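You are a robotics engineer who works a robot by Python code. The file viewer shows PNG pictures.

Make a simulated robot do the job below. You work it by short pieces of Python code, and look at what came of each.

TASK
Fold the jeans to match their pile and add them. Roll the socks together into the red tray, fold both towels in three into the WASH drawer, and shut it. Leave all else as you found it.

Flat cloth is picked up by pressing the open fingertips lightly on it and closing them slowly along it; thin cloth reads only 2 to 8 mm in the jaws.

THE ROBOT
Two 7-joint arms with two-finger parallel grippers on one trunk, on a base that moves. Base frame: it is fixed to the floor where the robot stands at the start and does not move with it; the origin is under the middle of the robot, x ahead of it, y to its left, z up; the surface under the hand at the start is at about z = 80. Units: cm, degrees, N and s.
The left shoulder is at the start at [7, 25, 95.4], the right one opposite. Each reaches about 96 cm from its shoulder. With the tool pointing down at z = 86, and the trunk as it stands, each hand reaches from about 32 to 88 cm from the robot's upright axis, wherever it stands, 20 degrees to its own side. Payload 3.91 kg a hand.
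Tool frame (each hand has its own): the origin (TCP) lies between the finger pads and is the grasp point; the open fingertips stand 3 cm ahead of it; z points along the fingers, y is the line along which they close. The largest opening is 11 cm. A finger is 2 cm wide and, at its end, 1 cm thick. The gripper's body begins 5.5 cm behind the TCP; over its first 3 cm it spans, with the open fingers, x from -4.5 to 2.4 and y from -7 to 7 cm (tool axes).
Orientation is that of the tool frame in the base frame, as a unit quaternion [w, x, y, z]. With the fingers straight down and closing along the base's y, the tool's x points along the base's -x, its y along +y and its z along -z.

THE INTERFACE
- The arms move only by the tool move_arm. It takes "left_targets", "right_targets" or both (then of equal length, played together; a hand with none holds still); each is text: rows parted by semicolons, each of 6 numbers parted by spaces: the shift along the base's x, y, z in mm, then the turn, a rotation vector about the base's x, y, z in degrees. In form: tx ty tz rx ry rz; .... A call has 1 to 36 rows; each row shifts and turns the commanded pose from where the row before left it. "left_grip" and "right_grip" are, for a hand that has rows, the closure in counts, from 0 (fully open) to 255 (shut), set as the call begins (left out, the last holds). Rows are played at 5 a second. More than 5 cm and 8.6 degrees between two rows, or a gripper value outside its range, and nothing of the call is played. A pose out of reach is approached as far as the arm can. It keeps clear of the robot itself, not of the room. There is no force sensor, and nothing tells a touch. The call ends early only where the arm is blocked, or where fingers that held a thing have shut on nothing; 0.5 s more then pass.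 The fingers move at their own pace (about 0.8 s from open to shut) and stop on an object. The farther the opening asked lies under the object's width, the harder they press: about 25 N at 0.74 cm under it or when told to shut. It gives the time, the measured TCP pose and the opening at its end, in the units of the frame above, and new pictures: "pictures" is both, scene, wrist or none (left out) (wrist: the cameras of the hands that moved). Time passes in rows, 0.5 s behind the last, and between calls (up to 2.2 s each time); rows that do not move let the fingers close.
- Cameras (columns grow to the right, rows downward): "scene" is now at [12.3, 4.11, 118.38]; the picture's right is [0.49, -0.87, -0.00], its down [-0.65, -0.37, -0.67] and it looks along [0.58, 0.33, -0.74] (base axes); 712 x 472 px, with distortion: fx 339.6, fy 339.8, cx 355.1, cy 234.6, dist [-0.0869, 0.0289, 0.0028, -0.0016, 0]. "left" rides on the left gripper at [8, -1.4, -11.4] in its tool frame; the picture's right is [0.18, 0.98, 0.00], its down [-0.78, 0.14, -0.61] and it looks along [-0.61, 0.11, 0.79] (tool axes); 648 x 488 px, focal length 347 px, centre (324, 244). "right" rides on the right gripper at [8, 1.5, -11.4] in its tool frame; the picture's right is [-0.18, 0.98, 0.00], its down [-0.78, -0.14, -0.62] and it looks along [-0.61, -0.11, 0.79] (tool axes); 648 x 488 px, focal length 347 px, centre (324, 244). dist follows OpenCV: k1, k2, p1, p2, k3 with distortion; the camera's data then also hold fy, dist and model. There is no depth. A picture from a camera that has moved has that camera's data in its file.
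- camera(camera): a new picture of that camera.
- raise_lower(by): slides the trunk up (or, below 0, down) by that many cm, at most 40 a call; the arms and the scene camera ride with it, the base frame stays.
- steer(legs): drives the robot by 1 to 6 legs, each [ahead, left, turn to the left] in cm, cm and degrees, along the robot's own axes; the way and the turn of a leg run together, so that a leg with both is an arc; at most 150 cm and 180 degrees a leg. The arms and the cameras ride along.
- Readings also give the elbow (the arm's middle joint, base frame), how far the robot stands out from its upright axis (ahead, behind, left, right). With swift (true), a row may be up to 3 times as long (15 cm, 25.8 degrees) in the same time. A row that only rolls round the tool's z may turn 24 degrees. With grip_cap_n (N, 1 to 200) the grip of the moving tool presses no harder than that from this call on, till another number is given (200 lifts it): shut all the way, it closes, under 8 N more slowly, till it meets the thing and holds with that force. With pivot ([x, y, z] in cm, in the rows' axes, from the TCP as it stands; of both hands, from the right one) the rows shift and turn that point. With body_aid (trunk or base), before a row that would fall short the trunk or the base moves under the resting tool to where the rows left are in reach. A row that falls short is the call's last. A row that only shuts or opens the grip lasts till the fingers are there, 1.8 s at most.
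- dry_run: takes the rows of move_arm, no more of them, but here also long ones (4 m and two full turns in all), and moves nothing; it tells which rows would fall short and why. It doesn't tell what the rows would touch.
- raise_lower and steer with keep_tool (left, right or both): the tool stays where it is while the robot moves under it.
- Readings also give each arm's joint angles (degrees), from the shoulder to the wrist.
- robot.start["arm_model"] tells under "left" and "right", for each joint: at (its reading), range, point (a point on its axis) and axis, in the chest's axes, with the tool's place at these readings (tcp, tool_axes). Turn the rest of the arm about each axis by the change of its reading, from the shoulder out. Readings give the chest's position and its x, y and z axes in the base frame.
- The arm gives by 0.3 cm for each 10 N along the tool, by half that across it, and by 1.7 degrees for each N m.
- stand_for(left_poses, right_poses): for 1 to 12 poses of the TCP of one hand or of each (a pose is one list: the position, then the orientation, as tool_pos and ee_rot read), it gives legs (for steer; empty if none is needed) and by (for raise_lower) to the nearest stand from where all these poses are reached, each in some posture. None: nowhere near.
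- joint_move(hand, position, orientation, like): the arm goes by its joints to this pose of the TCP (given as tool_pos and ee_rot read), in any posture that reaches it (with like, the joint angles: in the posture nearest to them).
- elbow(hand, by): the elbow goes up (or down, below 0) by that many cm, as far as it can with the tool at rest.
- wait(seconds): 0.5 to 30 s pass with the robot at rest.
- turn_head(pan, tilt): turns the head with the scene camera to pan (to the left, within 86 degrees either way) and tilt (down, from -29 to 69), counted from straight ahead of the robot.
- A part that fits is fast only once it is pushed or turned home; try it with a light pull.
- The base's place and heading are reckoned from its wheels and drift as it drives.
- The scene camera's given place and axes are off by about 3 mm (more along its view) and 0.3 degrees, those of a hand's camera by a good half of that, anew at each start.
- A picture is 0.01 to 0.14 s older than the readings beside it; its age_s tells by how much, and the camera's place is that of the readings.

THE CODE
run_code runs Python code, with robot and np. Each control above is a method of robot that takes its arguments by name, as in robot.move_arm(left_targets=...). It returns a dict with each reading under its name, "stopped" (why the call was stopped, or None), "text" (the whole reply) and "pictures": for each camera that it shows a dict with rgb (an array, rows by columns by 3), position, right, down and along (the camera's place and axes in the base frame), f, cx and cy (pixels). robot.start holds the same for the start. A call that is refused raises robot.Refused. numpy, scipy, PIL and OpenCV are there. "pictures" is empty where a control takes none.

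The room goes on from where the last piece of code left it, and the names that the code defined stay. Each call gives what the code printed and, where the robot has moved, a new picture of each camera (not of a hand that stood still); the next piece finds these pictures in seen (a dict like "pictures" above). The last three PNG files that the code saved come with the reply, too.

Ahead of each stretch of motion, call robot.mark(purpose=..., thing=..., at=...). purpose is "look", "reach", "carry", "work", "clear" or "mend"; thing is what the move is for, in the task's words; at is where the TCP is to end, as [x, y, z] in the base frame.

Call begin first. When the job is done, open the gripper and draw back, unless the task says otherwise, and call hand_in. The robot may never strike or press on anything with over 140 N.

Request:
begin()

```text
The code runs in /workdir/runs/start0.
t: 0.0
left_tool_pos: [42.92, 50.7, 90.2]
left_ee_rot: [0.001, 0.003, 1.0, 0.0]
left_opening: 11.0
left_joint angles: [4.2, 103.0, 8.4, 112.9, 106.8, -96.1, 24.0]
left_elbow: [8.29, 63.91, 104.8]
right_tool_pos: [64.5, 1.81, 88.25]
right_ee_rot: [0.0, -0.003, 1.0, 0.003]
right_opening: 11.0
right_joint angles: [94.6, 10.0, -78.4, 73.5, -89.1, 102.8, -116.2]
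right_elbow: [46.59, -30.0, 98.99]
trunk travel left (down, up): [-38.9, 55.1]
robot x, y, heading: [-0.12, 0.01, -0.1]
stands out: [70.0, 29.0, 72.0, 38.0]
chest position: [0.32, 0.17, 95.39]
chest axes: [[1.0, 0.0, -0.0035], [0.0, 1.0, -0.0019], [0.0035, 0.0019, 1.0]]
head pan, tilt: [29.5, 47.6]
at 0 s; pictures: scene, right, left
```

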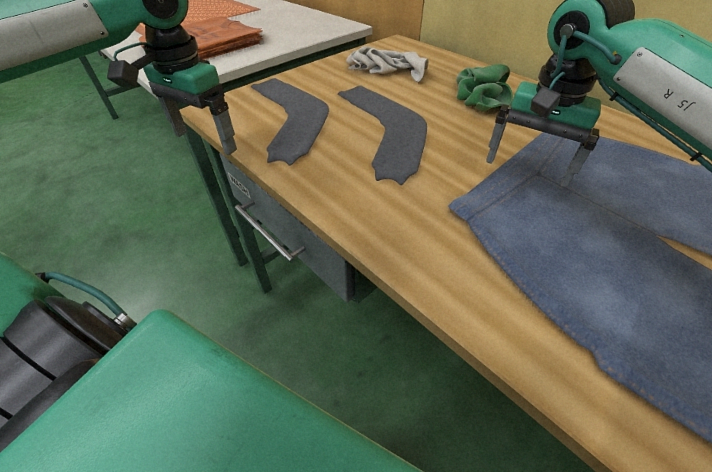

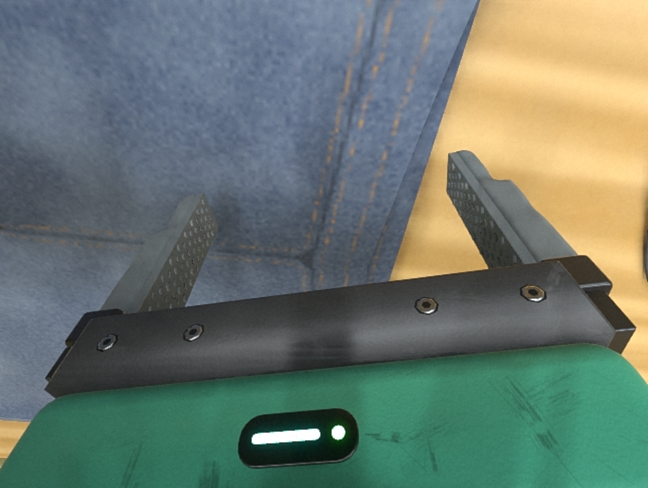

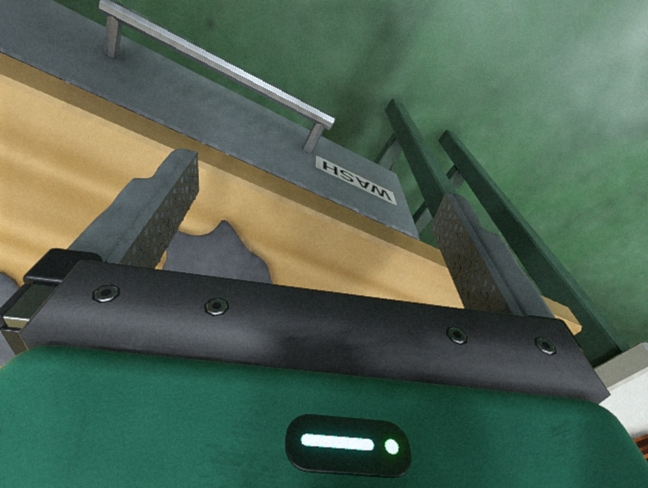

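```python
import numpy as np, cv2, json
from PIL import Image
print(robot.start.keys())
for k,v in robot.start['pictures'].items():
    print(k,{a:b for a,b in v.items() if a!='rgb'})
print(robot.start['arm_model'])
P={}
P['s0']=robot.start['pictures']['scene']
P['l0']=robot.start['pictures']['left'];P['r0']=robot.start['pictures']['right']
def save(p,name,scale=2):
    im=Image.fromarray(p['rgb'].astype(np.uint8)); im=im.resize((im.width*scale,im.height*scale),Image.LANCZOS); im.save(name)
robot.mark(purpose='look',thing='table, pile of jeans and red tray',at=[64.5,1.8,88.2])
r=robot.turn_head(pan=-25,tilt=40)
P['s1']=r['pictures']['scene']
print(r['text'])
save(P['s0'],'s0.png');save(P['s1'],'s1.png')
```

```text
dict_keys(['stopped', 'text', 't', 'left_tool_pos', 'left_ee_rot', 'left_opening', 'left_joint angles', 'left_elbow', 'right_tool_pos', 'right_ee_rot', 'right_opening', 'right_joint angles', 'right_elbow', 'trunk travel left (down, up)', 'robot x, y, heading', 'stands out', 'chest position', 'chest axes', 'head pan, tilt', 'pictures', 'arm_model'])
scene {'position': array([ 12.3 ,   4.11, 118.38]), 'right': array([ 4.928e-01, -8.701e-01, -1.000e-04]), 'down': array([-0.6452, -0.3654, -0.671 ]), 'along': array([ 0.5838,  0.3307, -0.7415]), 'f': 339.6, 'cx': 355.1, 'cy': 234.6, 'fy': 339.8, 'dist': array([-0.0869,  0.0289,  0.0028, -0.0016,  0.    ]), 'model': 'radial', 'age_s': 0.024}
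right {'position': array([56.53,  3.17, 99.62]), 'right': array([0.1741, 0.9847, 0.0048]), 'down': array([ 0.7753, -0.1401,  0.6159]), 'along': array([ 0.6072, -0.1035, -0.7878]), 'f': 346.9, 'cx': 324.0, 'cy': 244.0, 'age_s': 0.035}
left {'position': array([ 34.99,  49.31, 101.56]), 'right': array([-1.721e-01,  9.851e-01, -5.000e-04]), 'down': array([0.7751, 0.1357, 0.6171]), 'along': array([ 0.608 ,  0.1059, -0.7868]), 'f': 346.9, 'cx': 324.0, 'cy': 244.0, 'age_s': 0.039}
{'left': {'at': [4.18, 102.99, 8.41, 112.94, 106.78, -96.11, 24.02], 'range': [[-66.0, 170.0], [-23.0, 147.0], [-147.0, 147.0], [2.0, 144.0], [-164.0, 164.0], [-115.0, 115.0], [-172.0, 172.0]], 'point': [[6.67, 17.26, 0.09], [6.67, 24.82, 0.1], [6.46, 36.51, 2.81], [7.93, 63.72, 9.57], [19.37, 60.63, 11.49], [42.14, 50.3, 14.32], [42.19, 50.32, 8.82]], 'axis': [[0.0, -1.0, -0.0019], [0.9971, -0.0001, 0.0764], [0.0172, -0.974, -0.2258], [0.2195, 0.224, -0.9495], [-0.905, 0.4103, -0.1124], [-0.4123, -0.911, -0.0063], [-0.008, -0.0033, 1.0]], 'slides': [False, False, False, False, False, False, False], 'tcp': [42.3, 50.37, -4.68], 'tool_axes': [[-1.0, 0.0057, -0.008], [0.0057, 1.0, 0.0033], [0.008, 0.0033, -1.0]]}, 'right': {'at': [94.63, 9.97, -78.4, 73.48, -89.14, 102.76, -116.2], 'range': [[-66.0, 170.0], [-23.0, 147.0], [-147.0, 147.0], [2.0, 144.0], [-164.0, 164.0], [-115.0, 115.0], [-172.0, 172.0]], 'point': [[6.67, -17.62, 0.02], [6.67, -25.18, 0.01], [18.44, -27.26, 1.0], [46.23, -30.18, 3.75], [53.05, -20.7, 6.52], [63.74, 1.32, 12.34], [63.78, 1.37, 6.84]], 'axis': [[0.0, -1.0, -0.0019], [0.0843, 0.0018, -0.9964], [0.9814, -0.1733, 0.0827], [-0.1173, -0.1999, 0.9728], [0.4249, 0.8753, 0.2311], [-0.8993, 0.4374, -0.0031], [0.0074, 0.0081, -0.9999]], 'slides': [False, False, False, False, False,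 False, False], 'tcp': [63.88, 1.48, -6.66], 'tool_axes': [[-1.0, -0.0046, -0.0074], [-0.0046, 1.0, 0.008], [0.0074, 0.0081, -0.9999]]}}
t: 1.6
left_tool_pos: [42.88, 50.68, 90.18]
left_ee_rot: [0.0, 0.003, 1.0, -0.001]
left_opening: 11.0
left_joint angles: [4.3, 102.9, 8.3, 113.0, 106.8, -96.2, 24.1]
left_elbow: [8.29, 63.91, 104.8]
right_tool_pos: [64.52, 1.86, 88.26]
right_ee_rot: [0.0, -0.003, 1.0, 0.002]
right_opening: 11.0
right_joint angles: [94.7, 9.9, -78.4, 73.3, -89.1, 102.8, -116.2]
right_elbow: [46.59, -29.9, 99.1]
trunk travel left (down, up): [-38.9, 55.1]
robot x, y, heading: [-0.12, 0.01, -0.1]
stands out: [70.0, 29.0, 72.0, 38.0]
chest position: [0.32, 0.16, 95.39]
chest axes: [[1.0, 0.0, -0.0035], [0.0, 1.0, -0.0018], [0.0035, 0.0018, 1.0]]
head pan, tilt: [-25.0, 40.0]
at 2 s; pictures: scene, s0.png, s1.png
```

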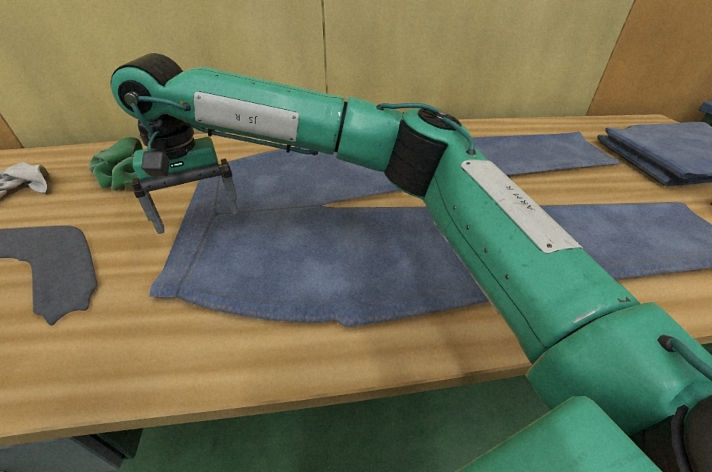

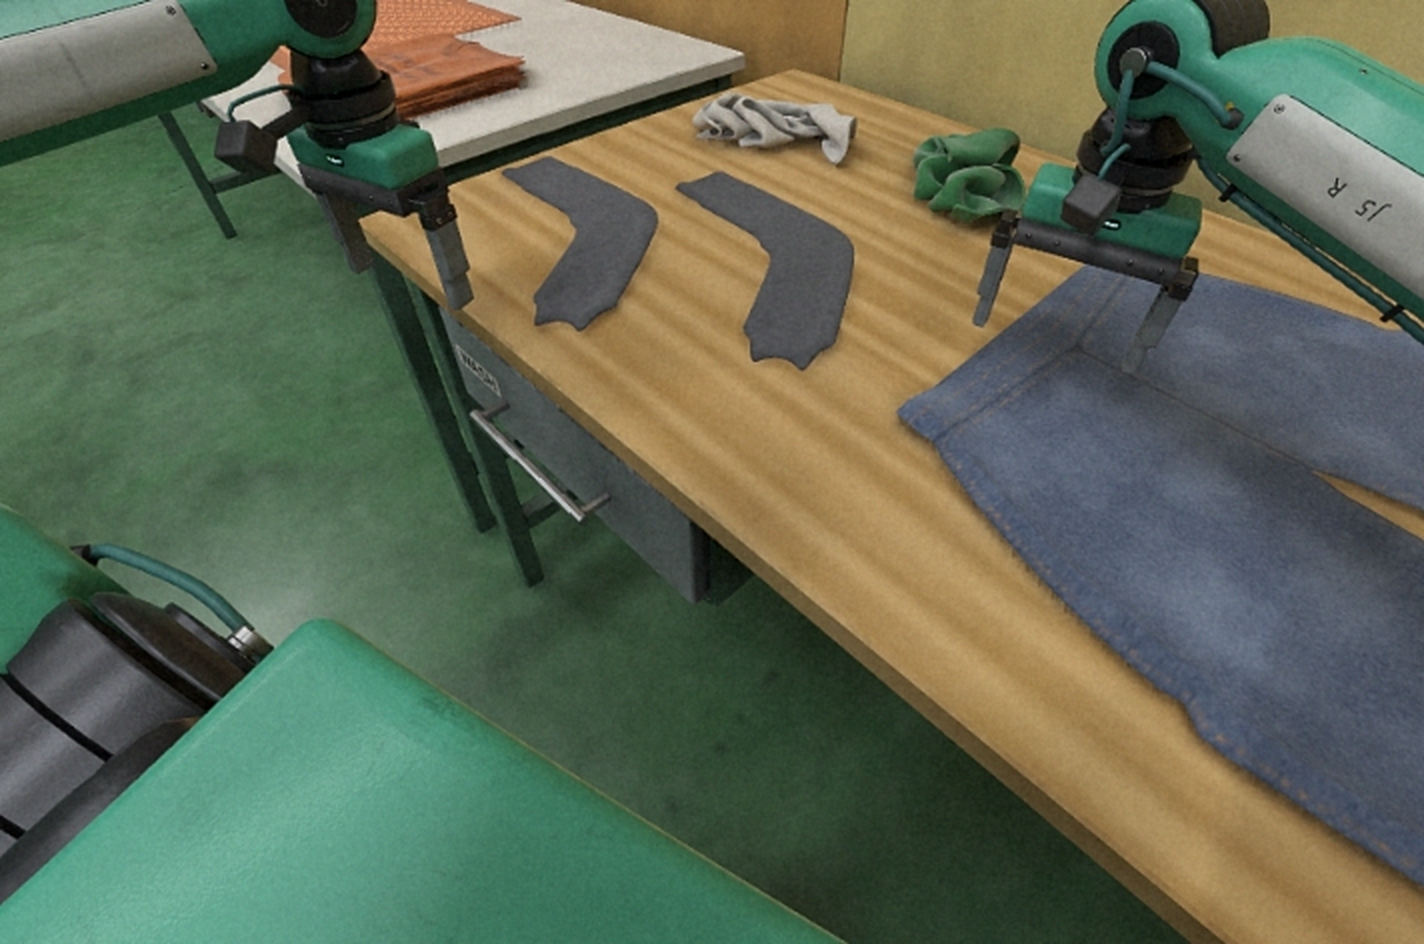

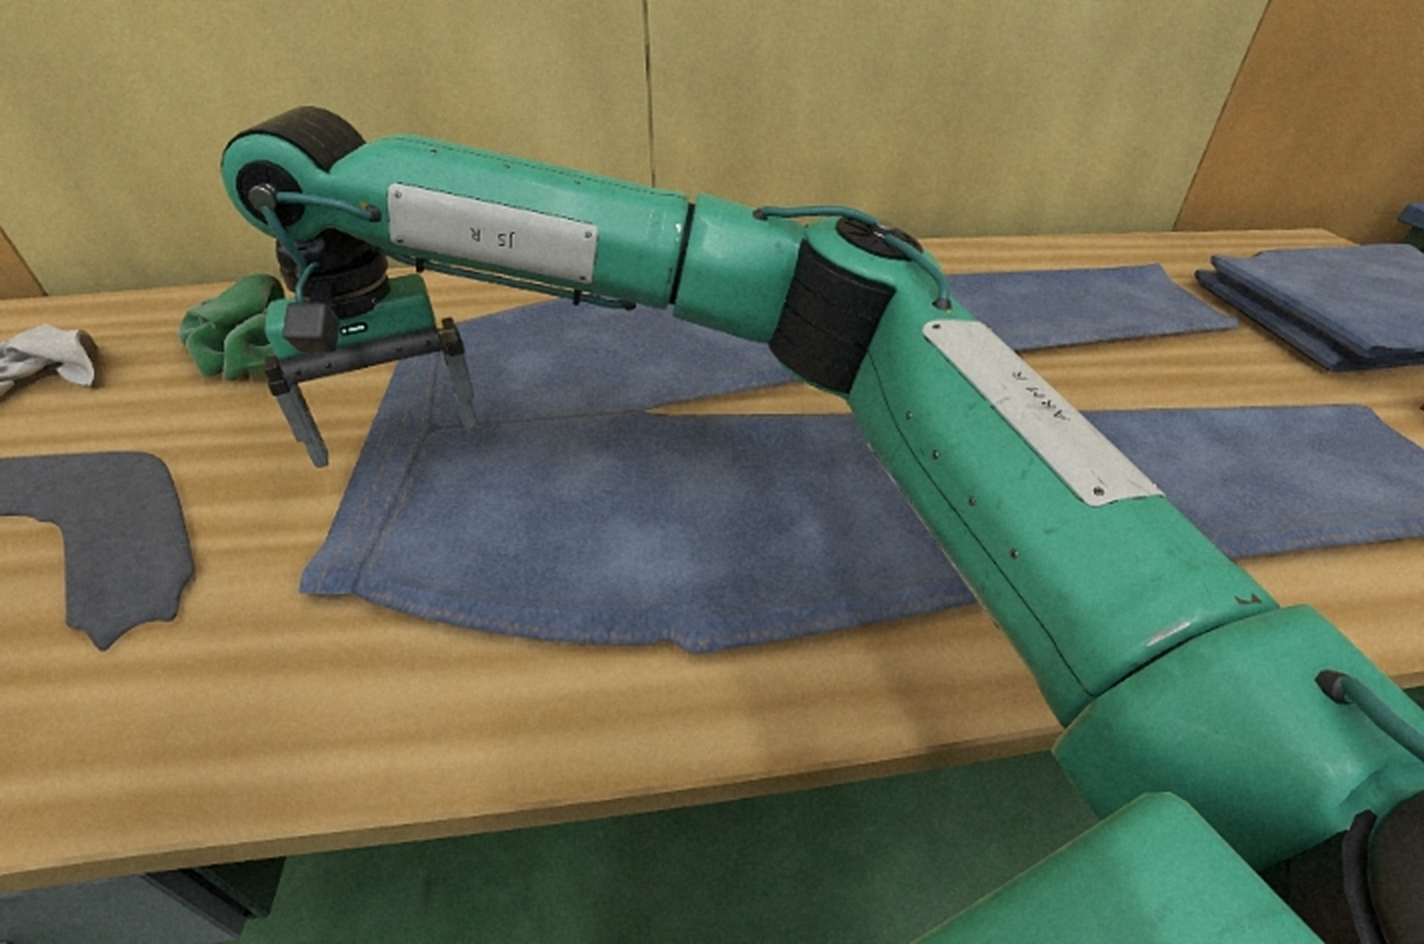

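```python
robot.mark(purpose='look',thing='pile of jeans and red tray',at=[64.5,1.8,118.2])
r=robot.raise_lower(by=30)
print(r['text'])
r=robot.turn_head(pan=-55,tilt=42)
P['s2']=r['pictures']['scene']
save(P['s2'],'s2.png')
```

```text
t: 6.0
left_tool_pos: [43.0, 50.68, 120.13]
left_ee_rot: [0.0, 0.003, 1.0, -0.001]
left_opening: 11.0
left_joint angles: [4.3, 103.0, 8.2, 113.0, 106.9, -96.0, 24.1]
left_elbow: [8.28, 63.89, 134.81]
right_tool_pos: [64.57, 1.85, 118.09]
right_ee_rot: [-0.001, -0.003, 1.0, 0.002]
right_opening: 11.0
right_joint angles: [94.6, 10.0, -78.5, 73.6, -89.1, 102.7, -116.1]
right_elbow: [46.59, -30.0, 128.99]
trunk travel left (down, up): [-68.9, 25.1]
robot x, y, heading: [-0.12, 0.01, -0.1]
stands out: [70.0, 29.0, 72.0, 38.0]
chest position: [0.44, 0.22, 125.39]
chest axes: [[1.0, 0.0, -0.0036], [0.0, 1.0, -0.0018], [0.0036, 0.0018, 1.0]]
head pan, tilt: [-25.0, 40.0]
at 7 s; pictures: scene, right, left, s2.png
```

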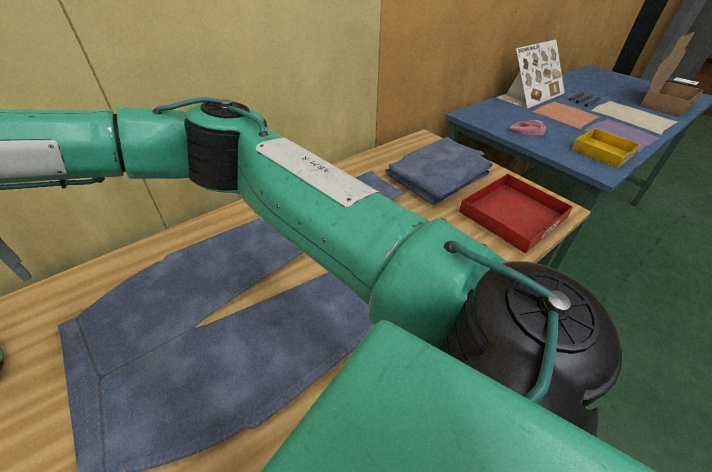

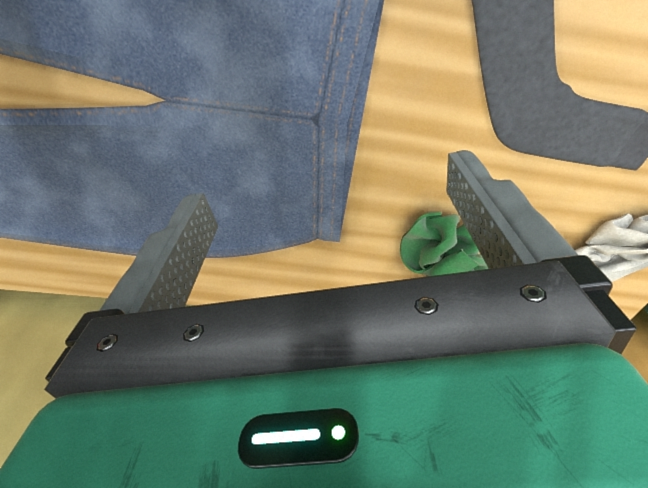

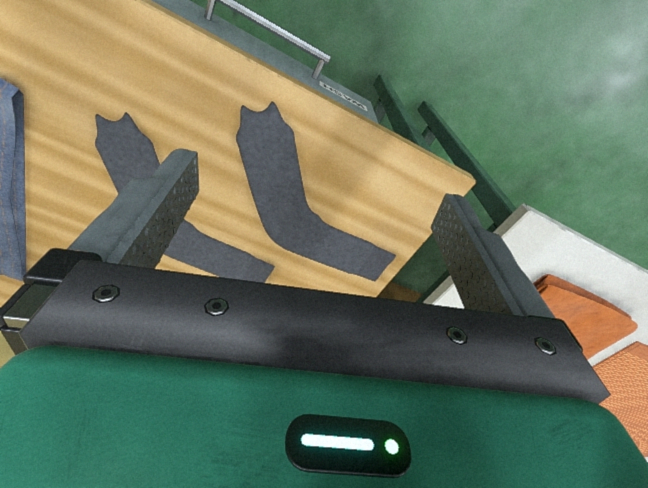

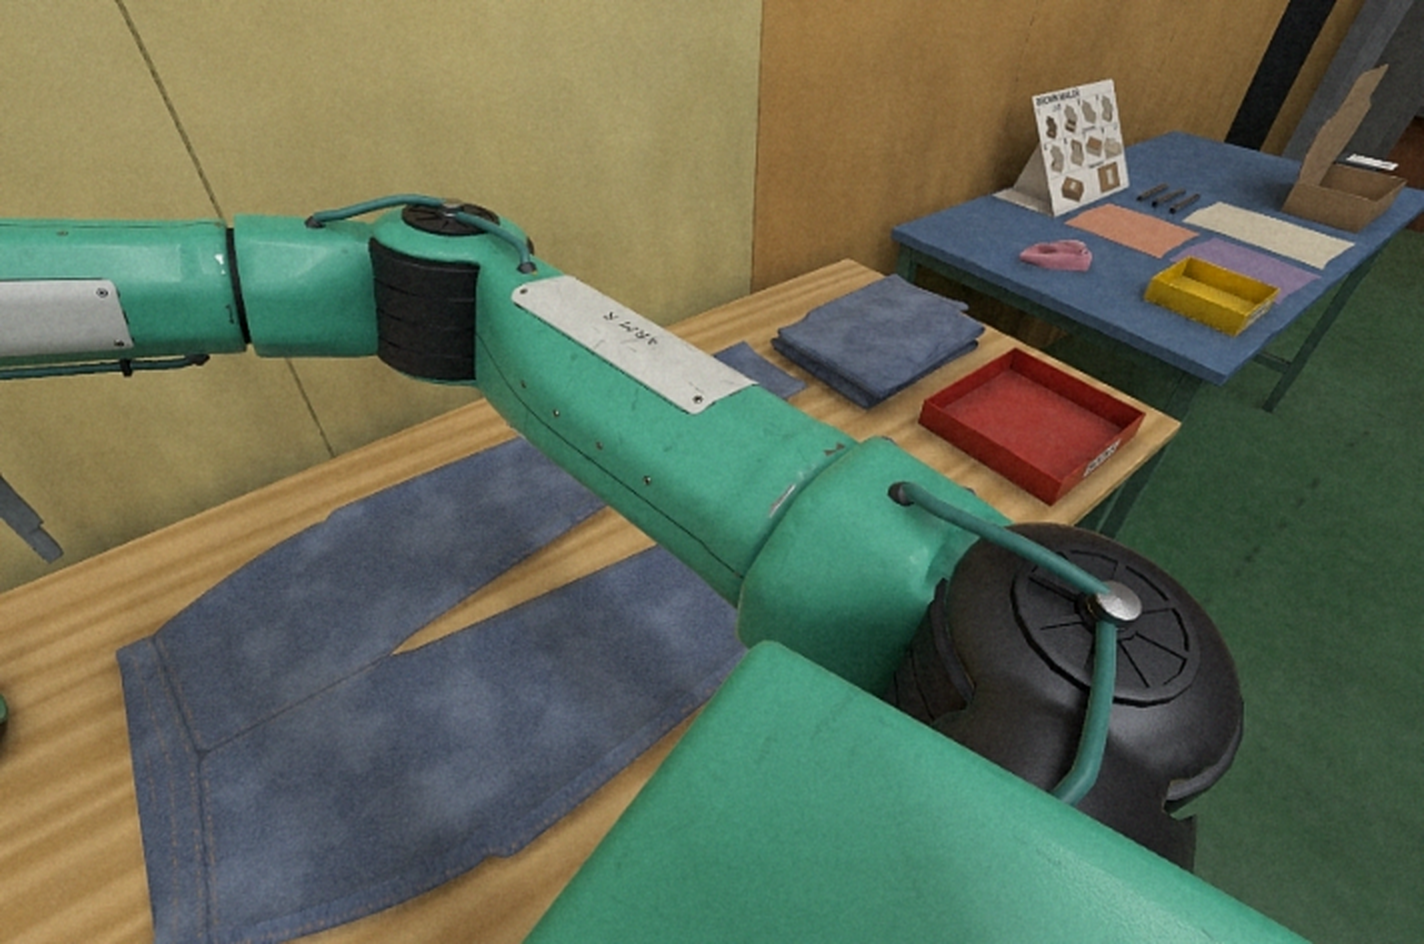

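```python
P['r2']=seen['right'];P['l2']=seen['left']
def proj(p,X):
    X=np.asarray(X,float); d=X-p['position']
    z=d@p['along']; x=(d@p['right'])/z; y=(d@p['down'])/z
    if 'dist' in p:
        k1,k2,p1,p2,k3=p['dist']; r2=x*x+y*y; f=1+k1*r2+k2*r2**2+k3*r2**3
        x,y=x*f+2*p1*x*y+p2*(r2+2*x*x), y*f+p1*(r2+2*y*y)+2*p2*x*y
    u=p['f']*x+p['cx']; v=p.get('fy',p['f'])*y+p['cy']
    u=np.where(z>0,u,-1e4)
    return np.stack([u,v],-1)
def ray(p,u,v):
    if 'dist' in p:
        K=np.array([[p['f'],0,p['cx']],[0,p['fy'],p['cy']],[0,0,1]])
        x,y=cv2.undistortPointsIter(np.array([[[u,v]]],float),K,np.array(p['dist']),None,None,(3,100,1e-9))[0,0]
    else: x=(u-p['cx'])/p['f']; y=(v-p['cy'])/p['f']
    d=p['along']+x*p['right']+y*p['down']; return d/np.linalg.norm(d)
def hit(p,u,v,z=80):
    d=ray(p,u,v); return p['position']+d*(z-p['position'][2])/d[2]
def tri(obs):
    A=np.zeros((3,3));b=np.zeros(3)
    for p,u,v in obs:
        d=ray(p,u,v);M=np.eye(3)-np.outer(d,d);A+=M;b+=M@p['position']
    X=np.linalg.solve(A,b)
    return X,[np.round(proj(p,X)-[u,v],1) for p,u,v in obs]
np.set_printoptions(precision=2,suppress=True,linewidth=150)
print('front edge',[hit(P['s0'],*uv) for uv in [(181,111),(300,224),(450,343),(590,462)]])
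print('front edge',[hit(P['s1'],*uv) for uv in [(5,437),(250,403),(520,366)]])
print('corner',hit(P['s2'],591,211),hit(P['s2'],424,129.5),hit(P['s0'],396,35))
print('crotch',tri([(P['s0'],655,235.5),(P['s1'],322,205.5),(P['s2'],196,327),(P['r2'],165,100)]))
print('waist T',tri([(P['s0'],539,174),(P['s1'],215,214),(P['s2'],101,376.5),(P['r2'],318,118),(P['r0'],306,262)]))
print('sock toe',tri([(P['s0'],402,184.5),(P['s1'],53,325),(P['l2'],126,112)]))
print('sock toe',tri([(P['s0'],290,165.5),(P['l2'],273,101),(P['l0'],222,220)]))
print('table corner',tri([(P['s0'],181,111),(P['l2'],472,176)]))
```

```text
front edge [array([56.8 , 77.07, 80.  ]), array([40.21, 29.87, 80.  ]), array([32.93,  2.74, 80.  ]), array([ 27.77, -13.81,  80.  ])]
front edge [array([40.64, 25.82, 80.  ]), array([33.35,  0.39, 80.  ]), array([ 23.42, -31.39,  80.  ])]
corner [  -5.76 -127.33   80.  ] [  70.17 -149.9    80.  ] [131.9   55.28  80.  ]
crotch (array([ 66.37, -20.95,  79.93]), [array([-0.7,  0.4]), array([-0.4,  0.8]), array([-1.1,  0.7]), array([-3.6,  1.3])])
waist T (array([72.39, -0.94, 80.4 ]), [array([-2. , -0.4]), array([-0.3, -0.5]), array([-1.9,  1.3]), array([-4.9,  2.2]), array([-0.9, -3.8])])
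sock toe (array([56.32, 22.44, 79.65]), [array([-14.8,  -0.9]), array([15.5, -6.3]), array([-6.8,  1.6])])
sock toe (array([52.75, 43.53, 77.3 ]), [array([-7.1,  4.2]), array([-6. ,  8.4]), array([-1.5,  0.4])])
table corner (array([56.99, 77.69, 79.69]), [array([-0.7,  0.3]), array([-0.8,  0.7])])
at 7 s; pictures: none, as the robot has not moved
```

```python
from scipy.spatial.transform import Rotation as Rot
TH=-17.0
def Rz(a):
    a=np.radians(a);return np.array([[np.cos(a),-np.sin(a),0],[np.sin(a),np.cos(a),0],[0,0,1]])
def T2B(p): return np.asarray(p,float)@Rz(TH).T
def B2T(p): return np.asarray(p,float)@Rz(TH)
def ortho(p,xr,yr,z=80,s=6,grid=10,name=None):
    # picture: up = +X', left = +Y'
    xs=np.arange(xr[1],xr[0],-1/s); ys=np.arange(yr[1],yr[0],-1/s)
    XX,YY=np.meshgrid(xs,ys,indexing='ij')
    W=T2B(np.stack([XX,YY,np.full_like(XX,z)],-1))
    uv=proj(p,W).astype(np.float32)
    d=W-p['position']; ang=(d@p['along'])/np.linalg.norm(d,axis=-1)
    uv[ang<0.5]=-100
    im=cv2.remap(np.ascontiguousarray(p['rgb']).astype(np.uint8),uv[...,0],uv[...,1],cv2.INTER_CUBIC)
    if grid:
        ov=im.copy()
        for x in np.arange(np.ceil(xr[0]/grid)*grid,xr[1]+.01,grid):
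            v=int(round((xr[1]-x)*s)); cv2.line(ov,(0,v),(im.shape[1],v),(255,255,255),1)
        for y in np.arange(np.ceil(yr[0]/grid)*grid,yr[1]+.01,grid):
            u=int(round((yr[1]-y)*s)); cv2.line(ov,(u,0),(u,im.shape[0]),(255,255,255),1)
        im=cv2.addWeighted(ov,0.3,im,0.7,0)
        for x in np.arange(np.ceil(xr[0]/grid)*grid,xr[1]+.01,grid):
            v=int(round((xr[1]-x)*s)); cv2.putText(im,'%g'%x,(2,v-2),0,0.45,(255,255,0),1,cv2.LINE_AA)
        for y in np.arange(np.ceil(yr[0]/grid)*grid,yr[1]+.01,grid):
            u=int(round((yr[1]-y)*s)); cv2.putText(im,'%g'%y,(u+2,12),0,0.45,(255,255,0),1,cv2.LINE_AA)
    if name: Image.fromarray(im).save(name)
    return im
def hT(p,u,v,z=80): return B2T(hit(p,u,v,z))
ortho(P['s2'],(25,120),(-135,40),s=8,name='a.png')
ortho(P['s1'],(25,120),(-135,40),s=8,name='b.png')
ortho(P['s0'],(20,120),(-20,105),s=8,name='c.png');
```

```text
at 7 s; pictures: a.png, b.png, c.png
```

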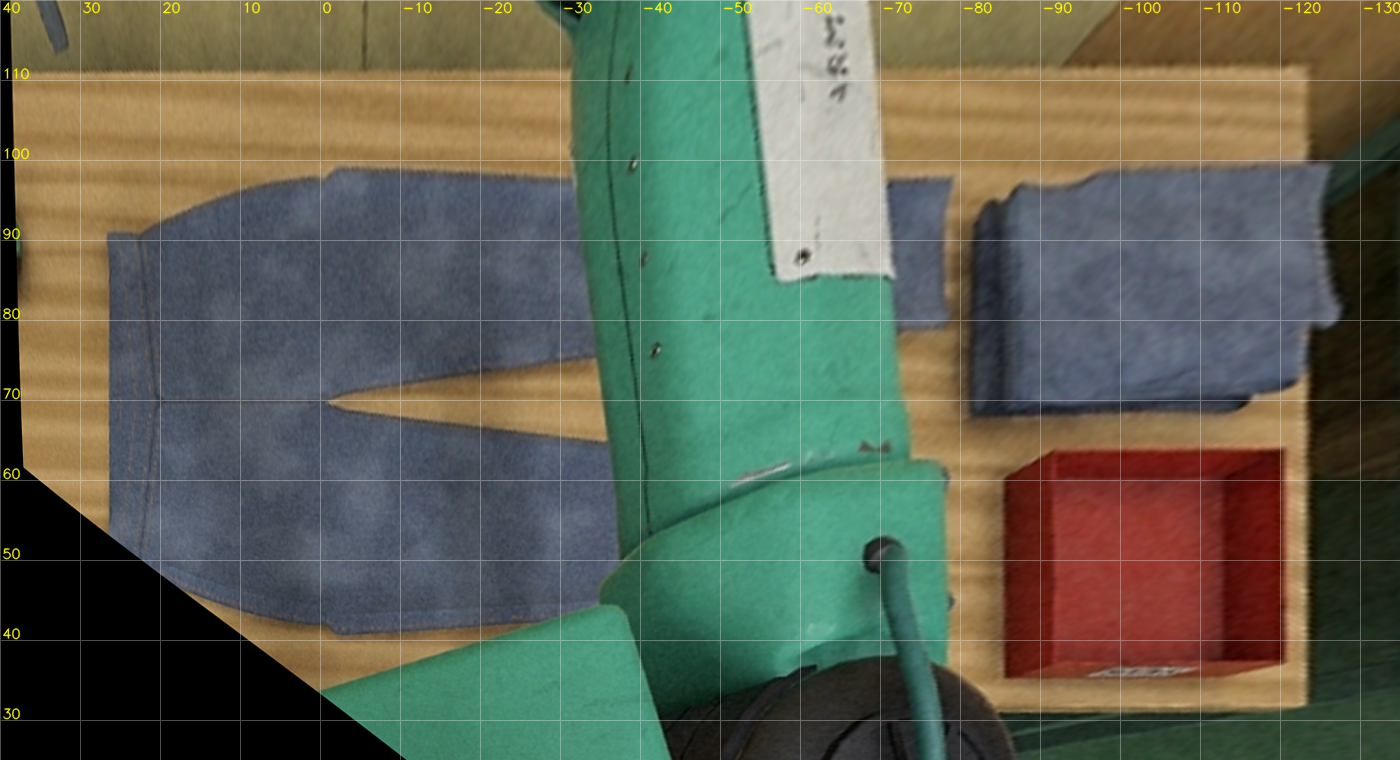

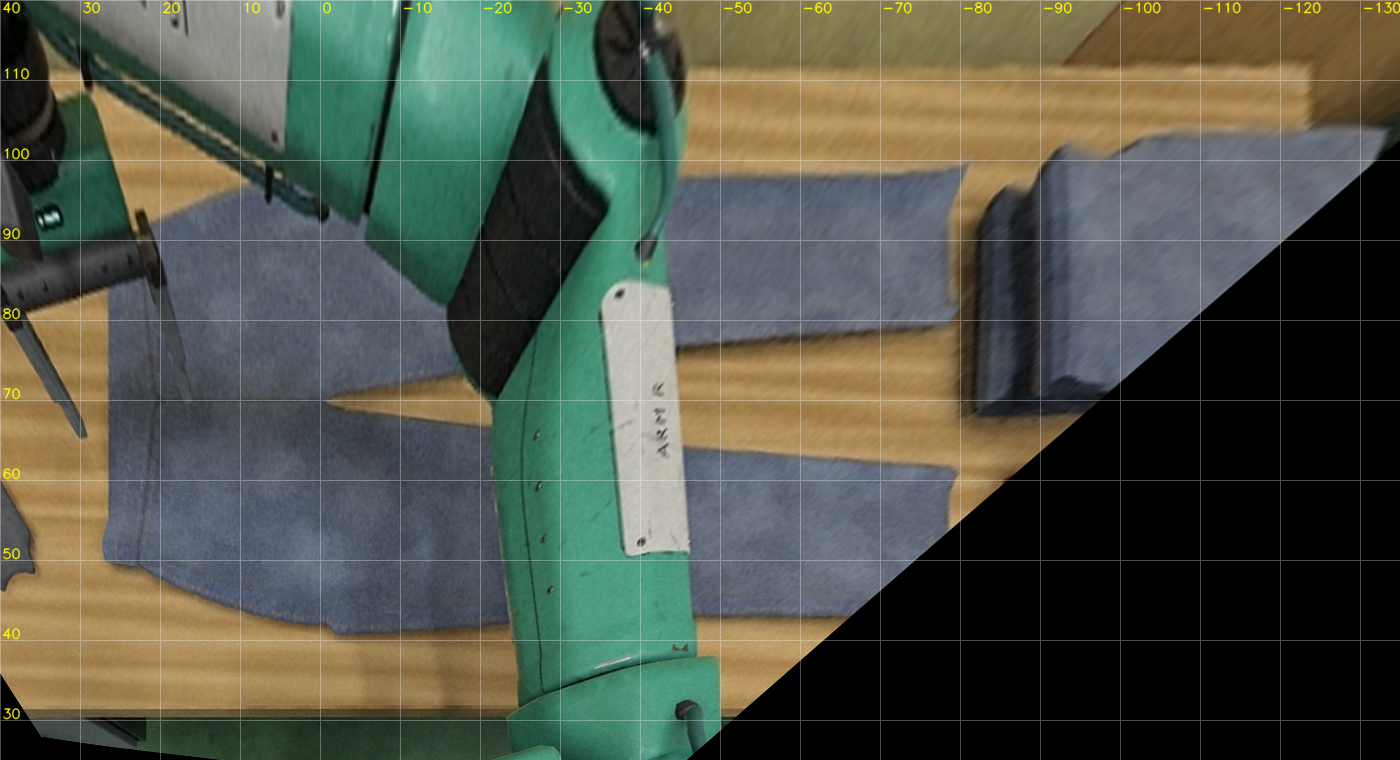

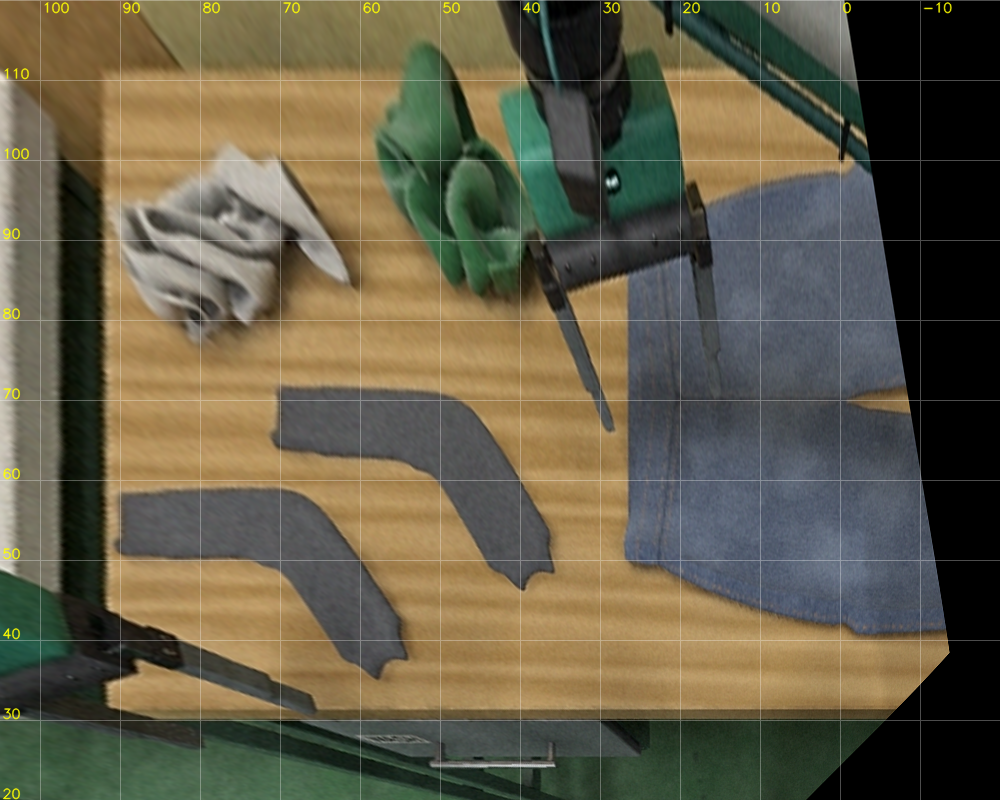

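```python
p2=dict(P['s2']); p2['position']=P['s2']['position']-np.array([0.12,0.05,30])
print('chest corner',tri([(P['s1'],582,396),(p2,385,320)]))
for z in (100,103,106): print(z,hit(P['s1'],582,396,z),hit(p2,385,320,z),hit(P['s0'],160,310,z))
def q2R(q): return Rot.from_quat([q[1],q[2],q[3],q[0]])
def R2q(R): q=R.as_quat(); return [float(q[3]),float(q[0]),float(q[1]),float(q[2])]
DOWN=Rot.from_matrix(np.array([[-1,0,0],[0,1,0],[0,0,-1.]]))
def ori(yaw=0,tx=0,ty=0):
    # in table axes: down, turned by yaw about z, then tipped by tx about X' and ty about Y'
    return Rot.from_euler('z',TH,degrees=True)*Rot.from_rotvec([tx,ty,0],degrees=True)*Rot.from_euler('z',yaw,degrees=True)*DOWN
def pose(p,R): return [float(a) for a in T2B(p)]+R2q(R)
L=[pose([50,20,83],ori(-90)),pose([70,20,105],ori(-90)),pose([90,20,85],ori(-90))]
Rr=[pose([45,-70,83],ori(90)),pose([70,-70,108],ori(90)),pose([95,-70,85],ori(90))]
print(robot.stand_for(left_poses=L,right_poses=Rr))
def crop(p,box,scale,name):
    im=Image.fromarray(p['rgb'].astype(np.uint8)).crop(box); im=im.resize((im.width*scale,im.height*scale),Image.BICUBIC); im.save(name)
crop(P['s2'],(370,120,510,220),8,'a.png'); crop(P['s1'],(580,105,712,200),8,'b.png')
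```

```text
chest corner (array([ 14.7 , -15.92, 104.02]), [array([ 0. , -0.2]), array([0. , 0.2])])
100 [ 15.1  -19.16 100.  ] [ 15.89 -18.38 100.  ] [ 15.32  19.76 100.  ]
103 [ 14.79 -16.73 103.  ] [ 15.   -16.55 103.  ] [ 14.83  17.21 103.  ]
106 [ 14.49 -14.3  106.  ] [ 14.11 -14.71 106.  ] [ 14.33  14.65 106.  ]
{'stopped': None, 'text': 'legs: [[22.5, -30.0, 0.0]]\nby: -10.0', 'legs': [[22.5, -30.0, 0.0]], 'by': -10.0, 'pictures': {}}
at 7 s; pictures: scene, a.png, b.png
```

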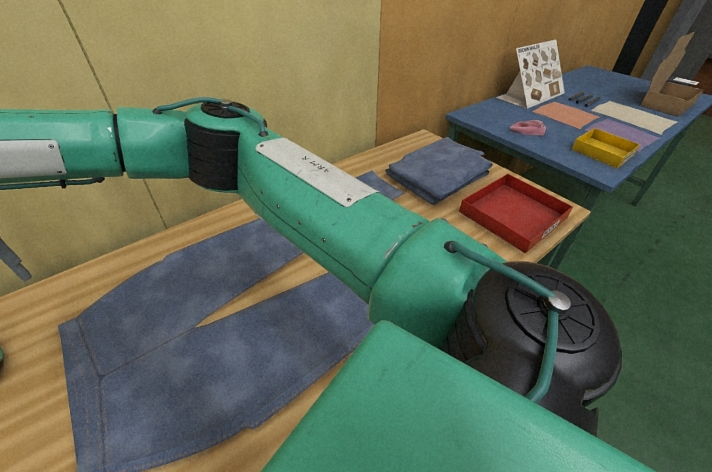

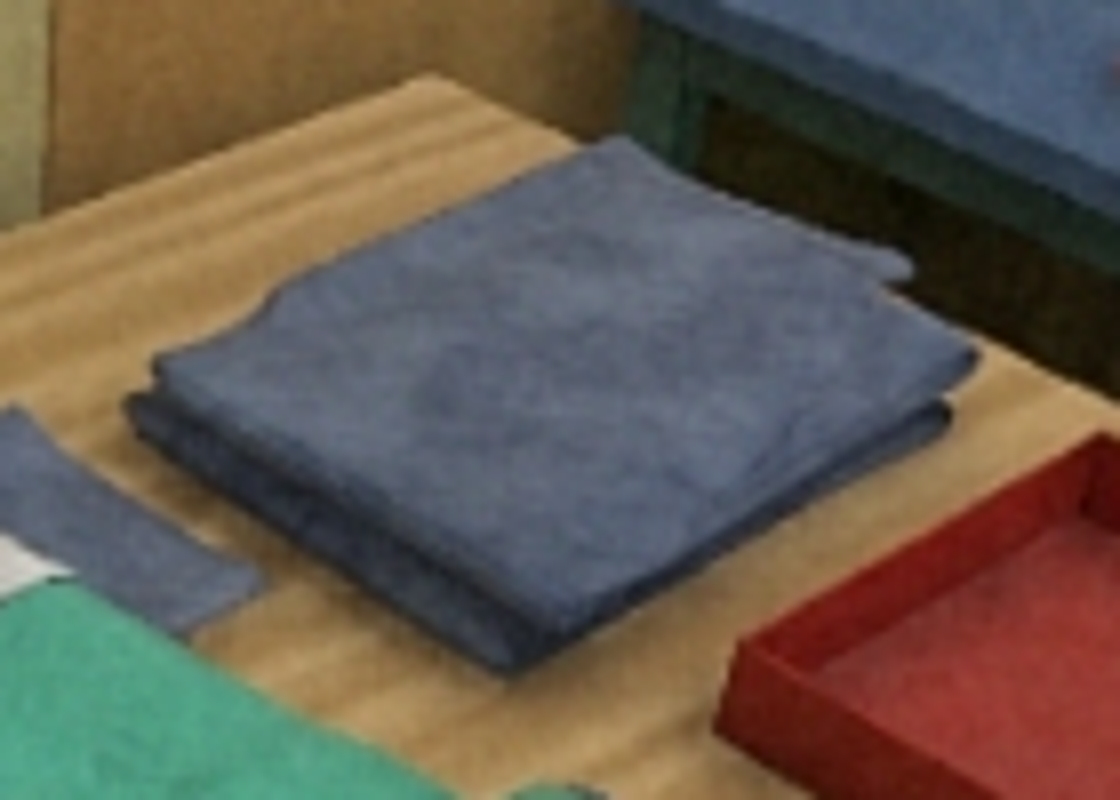

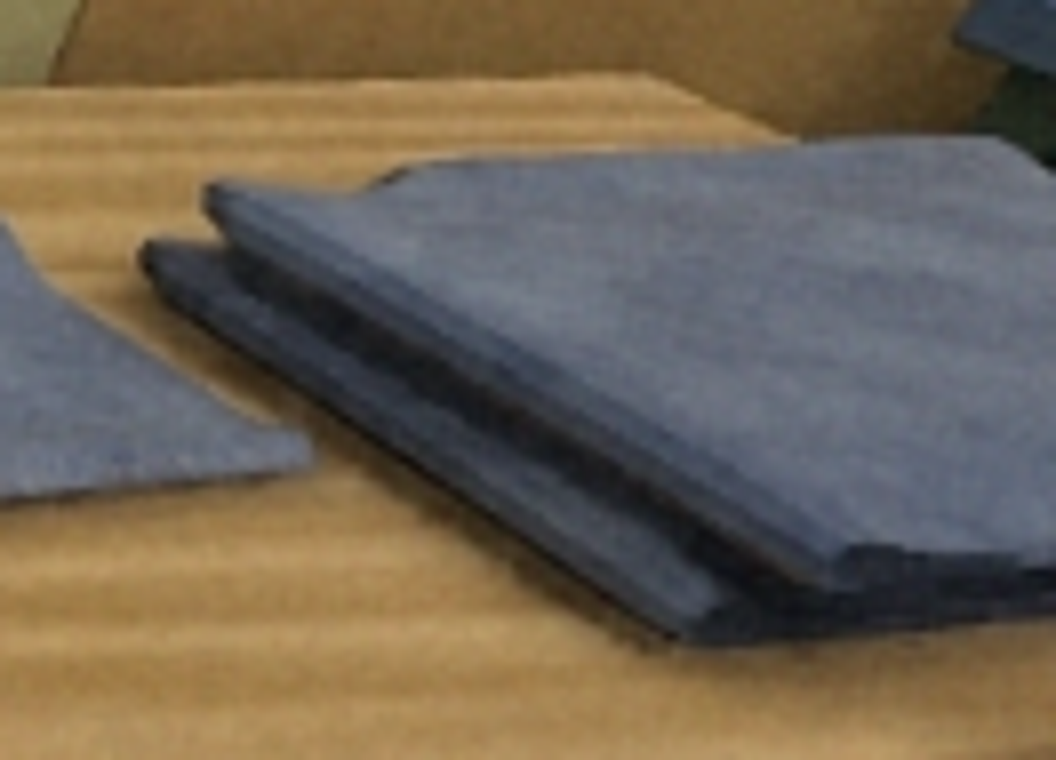

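```python
S={'last':r}
def upd(r):
    S['last']=r; return r
def base():
    x,y,h=S['last']['robot x, y, heading']; t=B2T([x,y,0]); return np.array([t[0],t[1],h-TH])
def leg_to(X,Y,H=0,frm=None):
    b=base() if frm is None else np.array(frm,float)
    d=Rz(-b[2])@np.array([X-b[0],Y-b[1],0]); th=np.radians(H-b[2])
    if abs(th)>1e-4:
        V=np.array([[np.sin(th),-(1-np.cos(th))],[1-np.cos(th),np.sin(th)]])/th; d=np.linalg.solve(V,d[:2])
    return [round(float(d[0]),2),round(float(d[1]),2),round(float(H-b[2]),2)]
def st():
    r=S['last']
    for h in('left','right'):
        R=Rot.from_euler('z',-TH,degrees=True)*q2R(r[h+'_ee_rot']); M=R.as_matrix()
        print(h,B2T(r[h+'_tool_pos']),'z',M[:,2],'y',M[:,1],'open',r[h+'_opening'],'q',r[h+'_joint angles'],'elb',B2T(r[h+'_elbow']))
    print('base',base(),'chest z',r['chest position'][2],'t',r['t'],'stopped',r['stopped'])
robot.mark(purpose='reach',thing='jeans',at=[float(a) for a in T2B([74,-24,118])])
r=upd(robot.steer(legs=[leg_to(9,-26)]))
st(); print(r['text'])
P['s3']=r['pictures']['scene']
```

```text
left [ 52.01  25.06 120.15] z [ 0. -0. -1.] y [ 0.  1. -0.] open 11.0 q [4.5, 102.9, 8.1, 113.0, 106.8, -96.2, 24.0] elb [ 17.32  38.11 134.79]
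right [ 73.67 -23.78 118.19] z [-0.  0. -1.] y [-0.01  1.    0.  ] open 11.0 q [94.6, 10.0, -78.5, 73.6, -89.1, 102.8, -116.1] elb [ 55.83 -55.7  128.98]
base [  9.12 -25.9   -0.1 ] chest z 125.38 t 9.9 stopped None
t: 9.9
left_tool_pos: [57.06, 8.76, 120.15]
left_ee_rot: [0.0, 0.149, 0.989, -0.001]
left_opening: 11.0
left_joint angles: [4.5, 102.9, 8.1, 113.0, 106.8, -96.2, 24.0]
left_elbow: [27.71, 31.38, 134.79]
right_tool_pos: [63.5, -44.28, 118.19]
right_ee_rot: [0.0, 0.144, 0.99, 0.002]
right_opening: 11.0
right_joint angles: [94.6, 10.0, -78.5, 73.6, -89.1, 102.8, -116.1]
right_elbow: [37.1, -69.59, 128.98]
trunk travel left (down, up): [-68.9, 25.1]
robot x, y, heading: [1.15, -27.43, -17.1]
stands out: [70.0, 29.0, 72.0, 38.0]
chest position: [1.7, -27.23, 125.38]
chest axes: [[0.9568, -0.2908, -0.0035], [0.2908, 0.9568, -0.002], [0.0039, 0.0009, 1.0]]
head pan, tilt: [-55.1, 42.0]
at 10 s; pictures: scene, right, left
```

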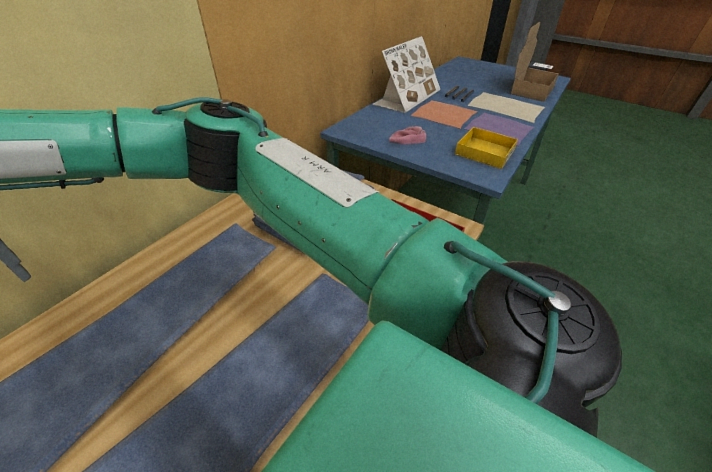

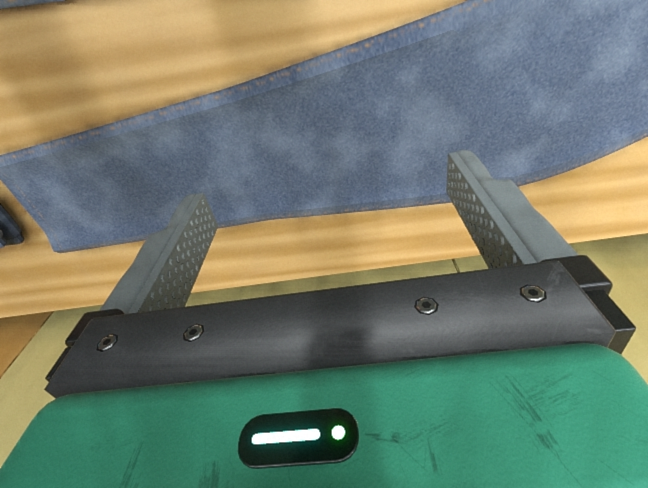

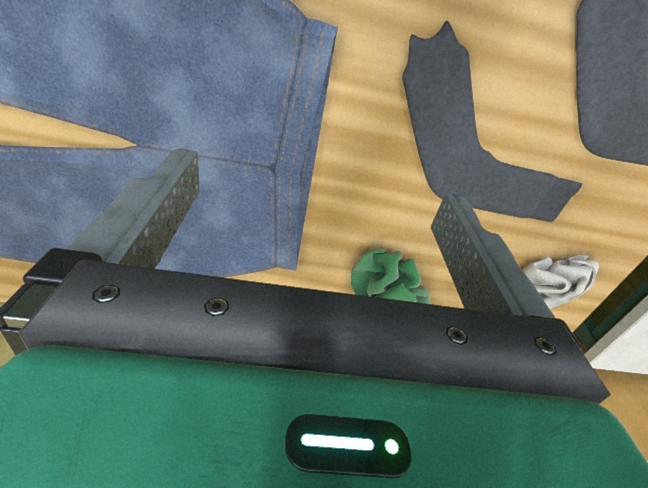

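```python
from scipy.interpolate import PchipInterpolator
from scipy.spatial.transform import Slerp
CMD={}
def sync(hands=('left','right')):
    for h in hands:
        CMD[h]=(np.array(S['last'][h+'_tool_pos'],float),q2R(S['last'][h+'_ee_rot']))
sync()
def cur(h): return B2T(CMD[h][0]),CMD[h][1]
def plan(wps,v=4.5,w=8.0,ease=True,start=None,linear=False,nmin=1):
    # wps: {hand:[(posT,R),...]} all of one length; gives poses per row
    hs=list(wps); n=len(wps[hs[0]])
    pts={};Rs={}
    for h in hs:
        p0,R0=(CMD[h] if start is None else start[h])
        pts[h]=[np.array(p0)];Rs[h]=[R0]
        for p,R in wps[h]:
            pts[h].append(pts[h][-1] if p is None else T2B(p)); Rs[h].append(Rs[h][-1] if R is None else R)
        pts[h]=np.array(pts[h])
    def cost(pa,pb,Ra,Rb): return max(np.linalg.norm(pb-pa)/v,np.degrees((Rb*Ra.inv()).magnitude())/w)
    t=np.cumsum([0]+[max(1e-3,max(cost(pts[h][i],pts[h][i+1],Rs[h][i],Rs[h][i+1]) for h in hs)) for i in range(n)])
    F={}
    for h in hs:
        PT=B2T(pts[h])
        if linear or n==1: f=(lambda PT: (lambda s: T2B(np.stack([np.interp(s,t,PT[:,k]) for k in range(3)],-1))))(PT)
        else: f=(lambda g: (lambda s: T2B(g(s))))(PchipInterpolator(t,PT))
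        F[h]=(f,Slerp(t,Rot.concatenate(Rs[h])))
    s=np.linspace(0,t[-1],600); s[-1]=t[-1]
    dc=np.zeros(599)
    for h in hs:
        p=F[h][0](s);R=F[h][1](s)
        dc=np.maximum(dc,np.maximum(np.linalg.norm(np.diff(p,axis=0),axis=1)/v,np.degrees((R[1:]*R[:-1].inv()).magnitude())/w))
    c=np.concatenate([[0],np.cumsum(dc+1e-9)]); C=c[-1]
    N=max(nmin,int(np.ceil(C)))
    while True:
        wt=np.ones(N)
        if ease and N>=3: wt[0]=.6; wt[-1]=.45
        if ease and N>=6: wt[-2]=.8
        if C/wt.sum()<=1.0001: break
        N+=1
    ss=np.clip(np.interp(np.cumsum(wt)/wt.sum()*C,c,s),0,t[-1])
    return {h:[(F[h][0](np.array([x]))[0],F[h][1](x)) for x in ss] for h in hs}
def rows(h,poses,start=None):
    p,R=CMD[h] if start is None else start; out=[]
    for q,Q in poses:
        out.append(' '.join('%.3f'%a for a in list((q-p)*10)+list((Q*R.inv()).as_rotvec(degrees=True)))); p,R=q,Q
    return '; '.join(out)
def play(pl,lg=None,rg=None,pictures='none',verbose=True,**kw):
    hs=list(pl); N=len(pl[hs[0]]); i=0
    while i<N:
        j=min(N,i+36); a={h+'_targets':rows(h,pl[h][i:j]) for h in hs}
        if lg is not None and 'left' in hs: a['left_grip']=int(lg)
        if rg is not None and 'right' in hs: a['right_grip']=int(rg)
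        if j==N and pictures!='none': a['pictures']=pictures
        r=upd(robot.move_arm(**a,**kw))
        for h in hs: CMD[h]=pl[h][j-1]
        err={h:np.array(r[h+'_tool_pos'])-CMD[h][0] for h in hs}
        if r['stopped'] or max(np.linalg.norm(e) for e in err.values())>1.5:
            print('!!! STOP',r['stopped'],err); print(r['text']); sync(hs); S['fail']=True
            raise RuntimeError('stopped')
        i=j
    if verbose: print('rows',N,{h:(B2T(r[h+'_tool_pos']),'err',B2T(err[h]),'open',r[h+'_opening']) for h in hs})
    return r
def mv(L=None,R=None,lg=None,rg=None,v=4.5,w=8.0,ease=True,linear=False,nmin=1,**kw):
    wps={}
    if L: wps['left']=L
    if R: wps['right']=R
    return play(plan(wps,v,w,ease,linear=linear,nmin=nmin),lg,rg,**kw)
def dry(L=None,R=None,v=10,w=20):
    wps={}
    if L: wps['left']=L
    if R: wps['right']=R
    pl=plan(wps,v,w,False)
    while len(list(pl.values())[0])>36:
        v*=1.2;w*=1.2;pl=plan(wps,v,w,False)
    r=robot.dry_run(**{h+'_targets':rows(h,pl[h]) for h in pl}); print('dry n=',len(list(pl.values())[0]),r['text']); return r
def mark(purpose,thing,p): robot.mark(purpose=purpose,thing=thing,at=[round(float(a),1) for a in T2B(p)])
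def G(opening): return int(round(255*(1-opening/11)))
Rl=ori(-20,-12,-33)
print((Rot.from_euler('z',-TH,degrees=True)*Rl).as_matrix())
dry(R=[([60,-88,103],Rl)])
dry(R=[([60,-88,103],Rl),([45,-70,90],ori(-90))])
dry(L=[([50,18,95],ori(90))]);dry(L=[([50,18,95],ori(-90))]);
```

```text
[[-0.77  0.34  0.54]
 [ 0.28  0.94 -0.2 ]
 [-0.58  0.   -0.82]]
dry n= 7 every row is in reach
dry n= 11 every row is in reach
dry n= 5 every row is in reach
dry n= 5 every row is in reach
at 10 s; pictures: scene
```

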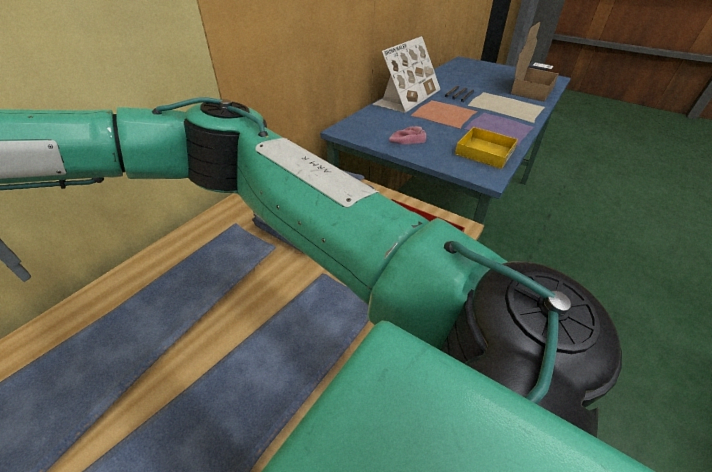

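```python
CAMT={}
for h,k in (('left','l0'),('right','r0')):
    R0=q2R(robot.start[h+'_ee_rot']); p=P[k]
    CAMT[h]={a:R0.inv().apply(p[a]) for a in('right','down','along')}; CAMT[h]['position']=R0.inv().apply(p['position']-np.array(robot.start[h+'_tool_pos']))
def vcam(h,pT,R):
    c={a:R.apply(CAMT[h][a]) for a in('right','down','along')}; c['position']=T2B(pT)+R.apply(CAMT[h]['position']); c.update(f=346.9,cx=324,cy=244); return c
pile=T2B([[68,-81.5,80],[68,-116,80],[96,-81.5,85],[96,-116,85]])
for pT,Rl in (([60,-88,103],ori(-20,-12,-33)),([62,-92,102],ori(-10,-8,-40)),([62,-90,104],ori(-10,-10,-42))):
    print(proj(vcam('right',pT,Rl),pile).round(0).tolist())
mark('look','pile of jeans',[62,-91,103])
r=mv(R=[([62,-91,103],ori(-10,-9,-41))],pictures='both')
st()
P['pile1']=r['pictures']['right']; P['s4']=r['pictures']['scene']
crop(P['pile1'],(100,0,560,290),3,'a.png')
```

```text
[[424.0, -68.0], [122.0, 118.0], [478.0, 159.0], [272.0, 224.0]]
[[482.0, -134.0], [64.0, 49.0], [465.0, 143.0], [238.0, 194.0]]
[[457.0, -168.0], [50.0, 19.0], [453.0, 122.0], [230.0, 171.0]]
rows 17 {'right': (array([ 61.99, -91.14, 103.  ]), 'err', array([-0.01, -0.14,  0.  ]), 'open', 11.0)}
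left [ 52.02  24.88 120.24] z [ 0.  0. -1.] y [0. 1. 0.] open 11.0 q [3.8, 103.3, 8.5, 112.7, 107.0, -95.9, 23.8] elb [ 17.41  38.18 134.9 ]
right [ 61.99 -91.14 103.  ] z [ 0.65 -0.14 -0.75] y [ 0.19  0.98 -0.03] open 11.0 q [76.3, 97.0, -90.0, 103.6, -112.8, 38.1, -150.6] elb [ 13.43 -90.72 125.99]
base [  9.12 -25.89  -0.1 ] chest z 125.3 t 14.2 stopped None
at 14 s; pictures: scene, right, a.png
```

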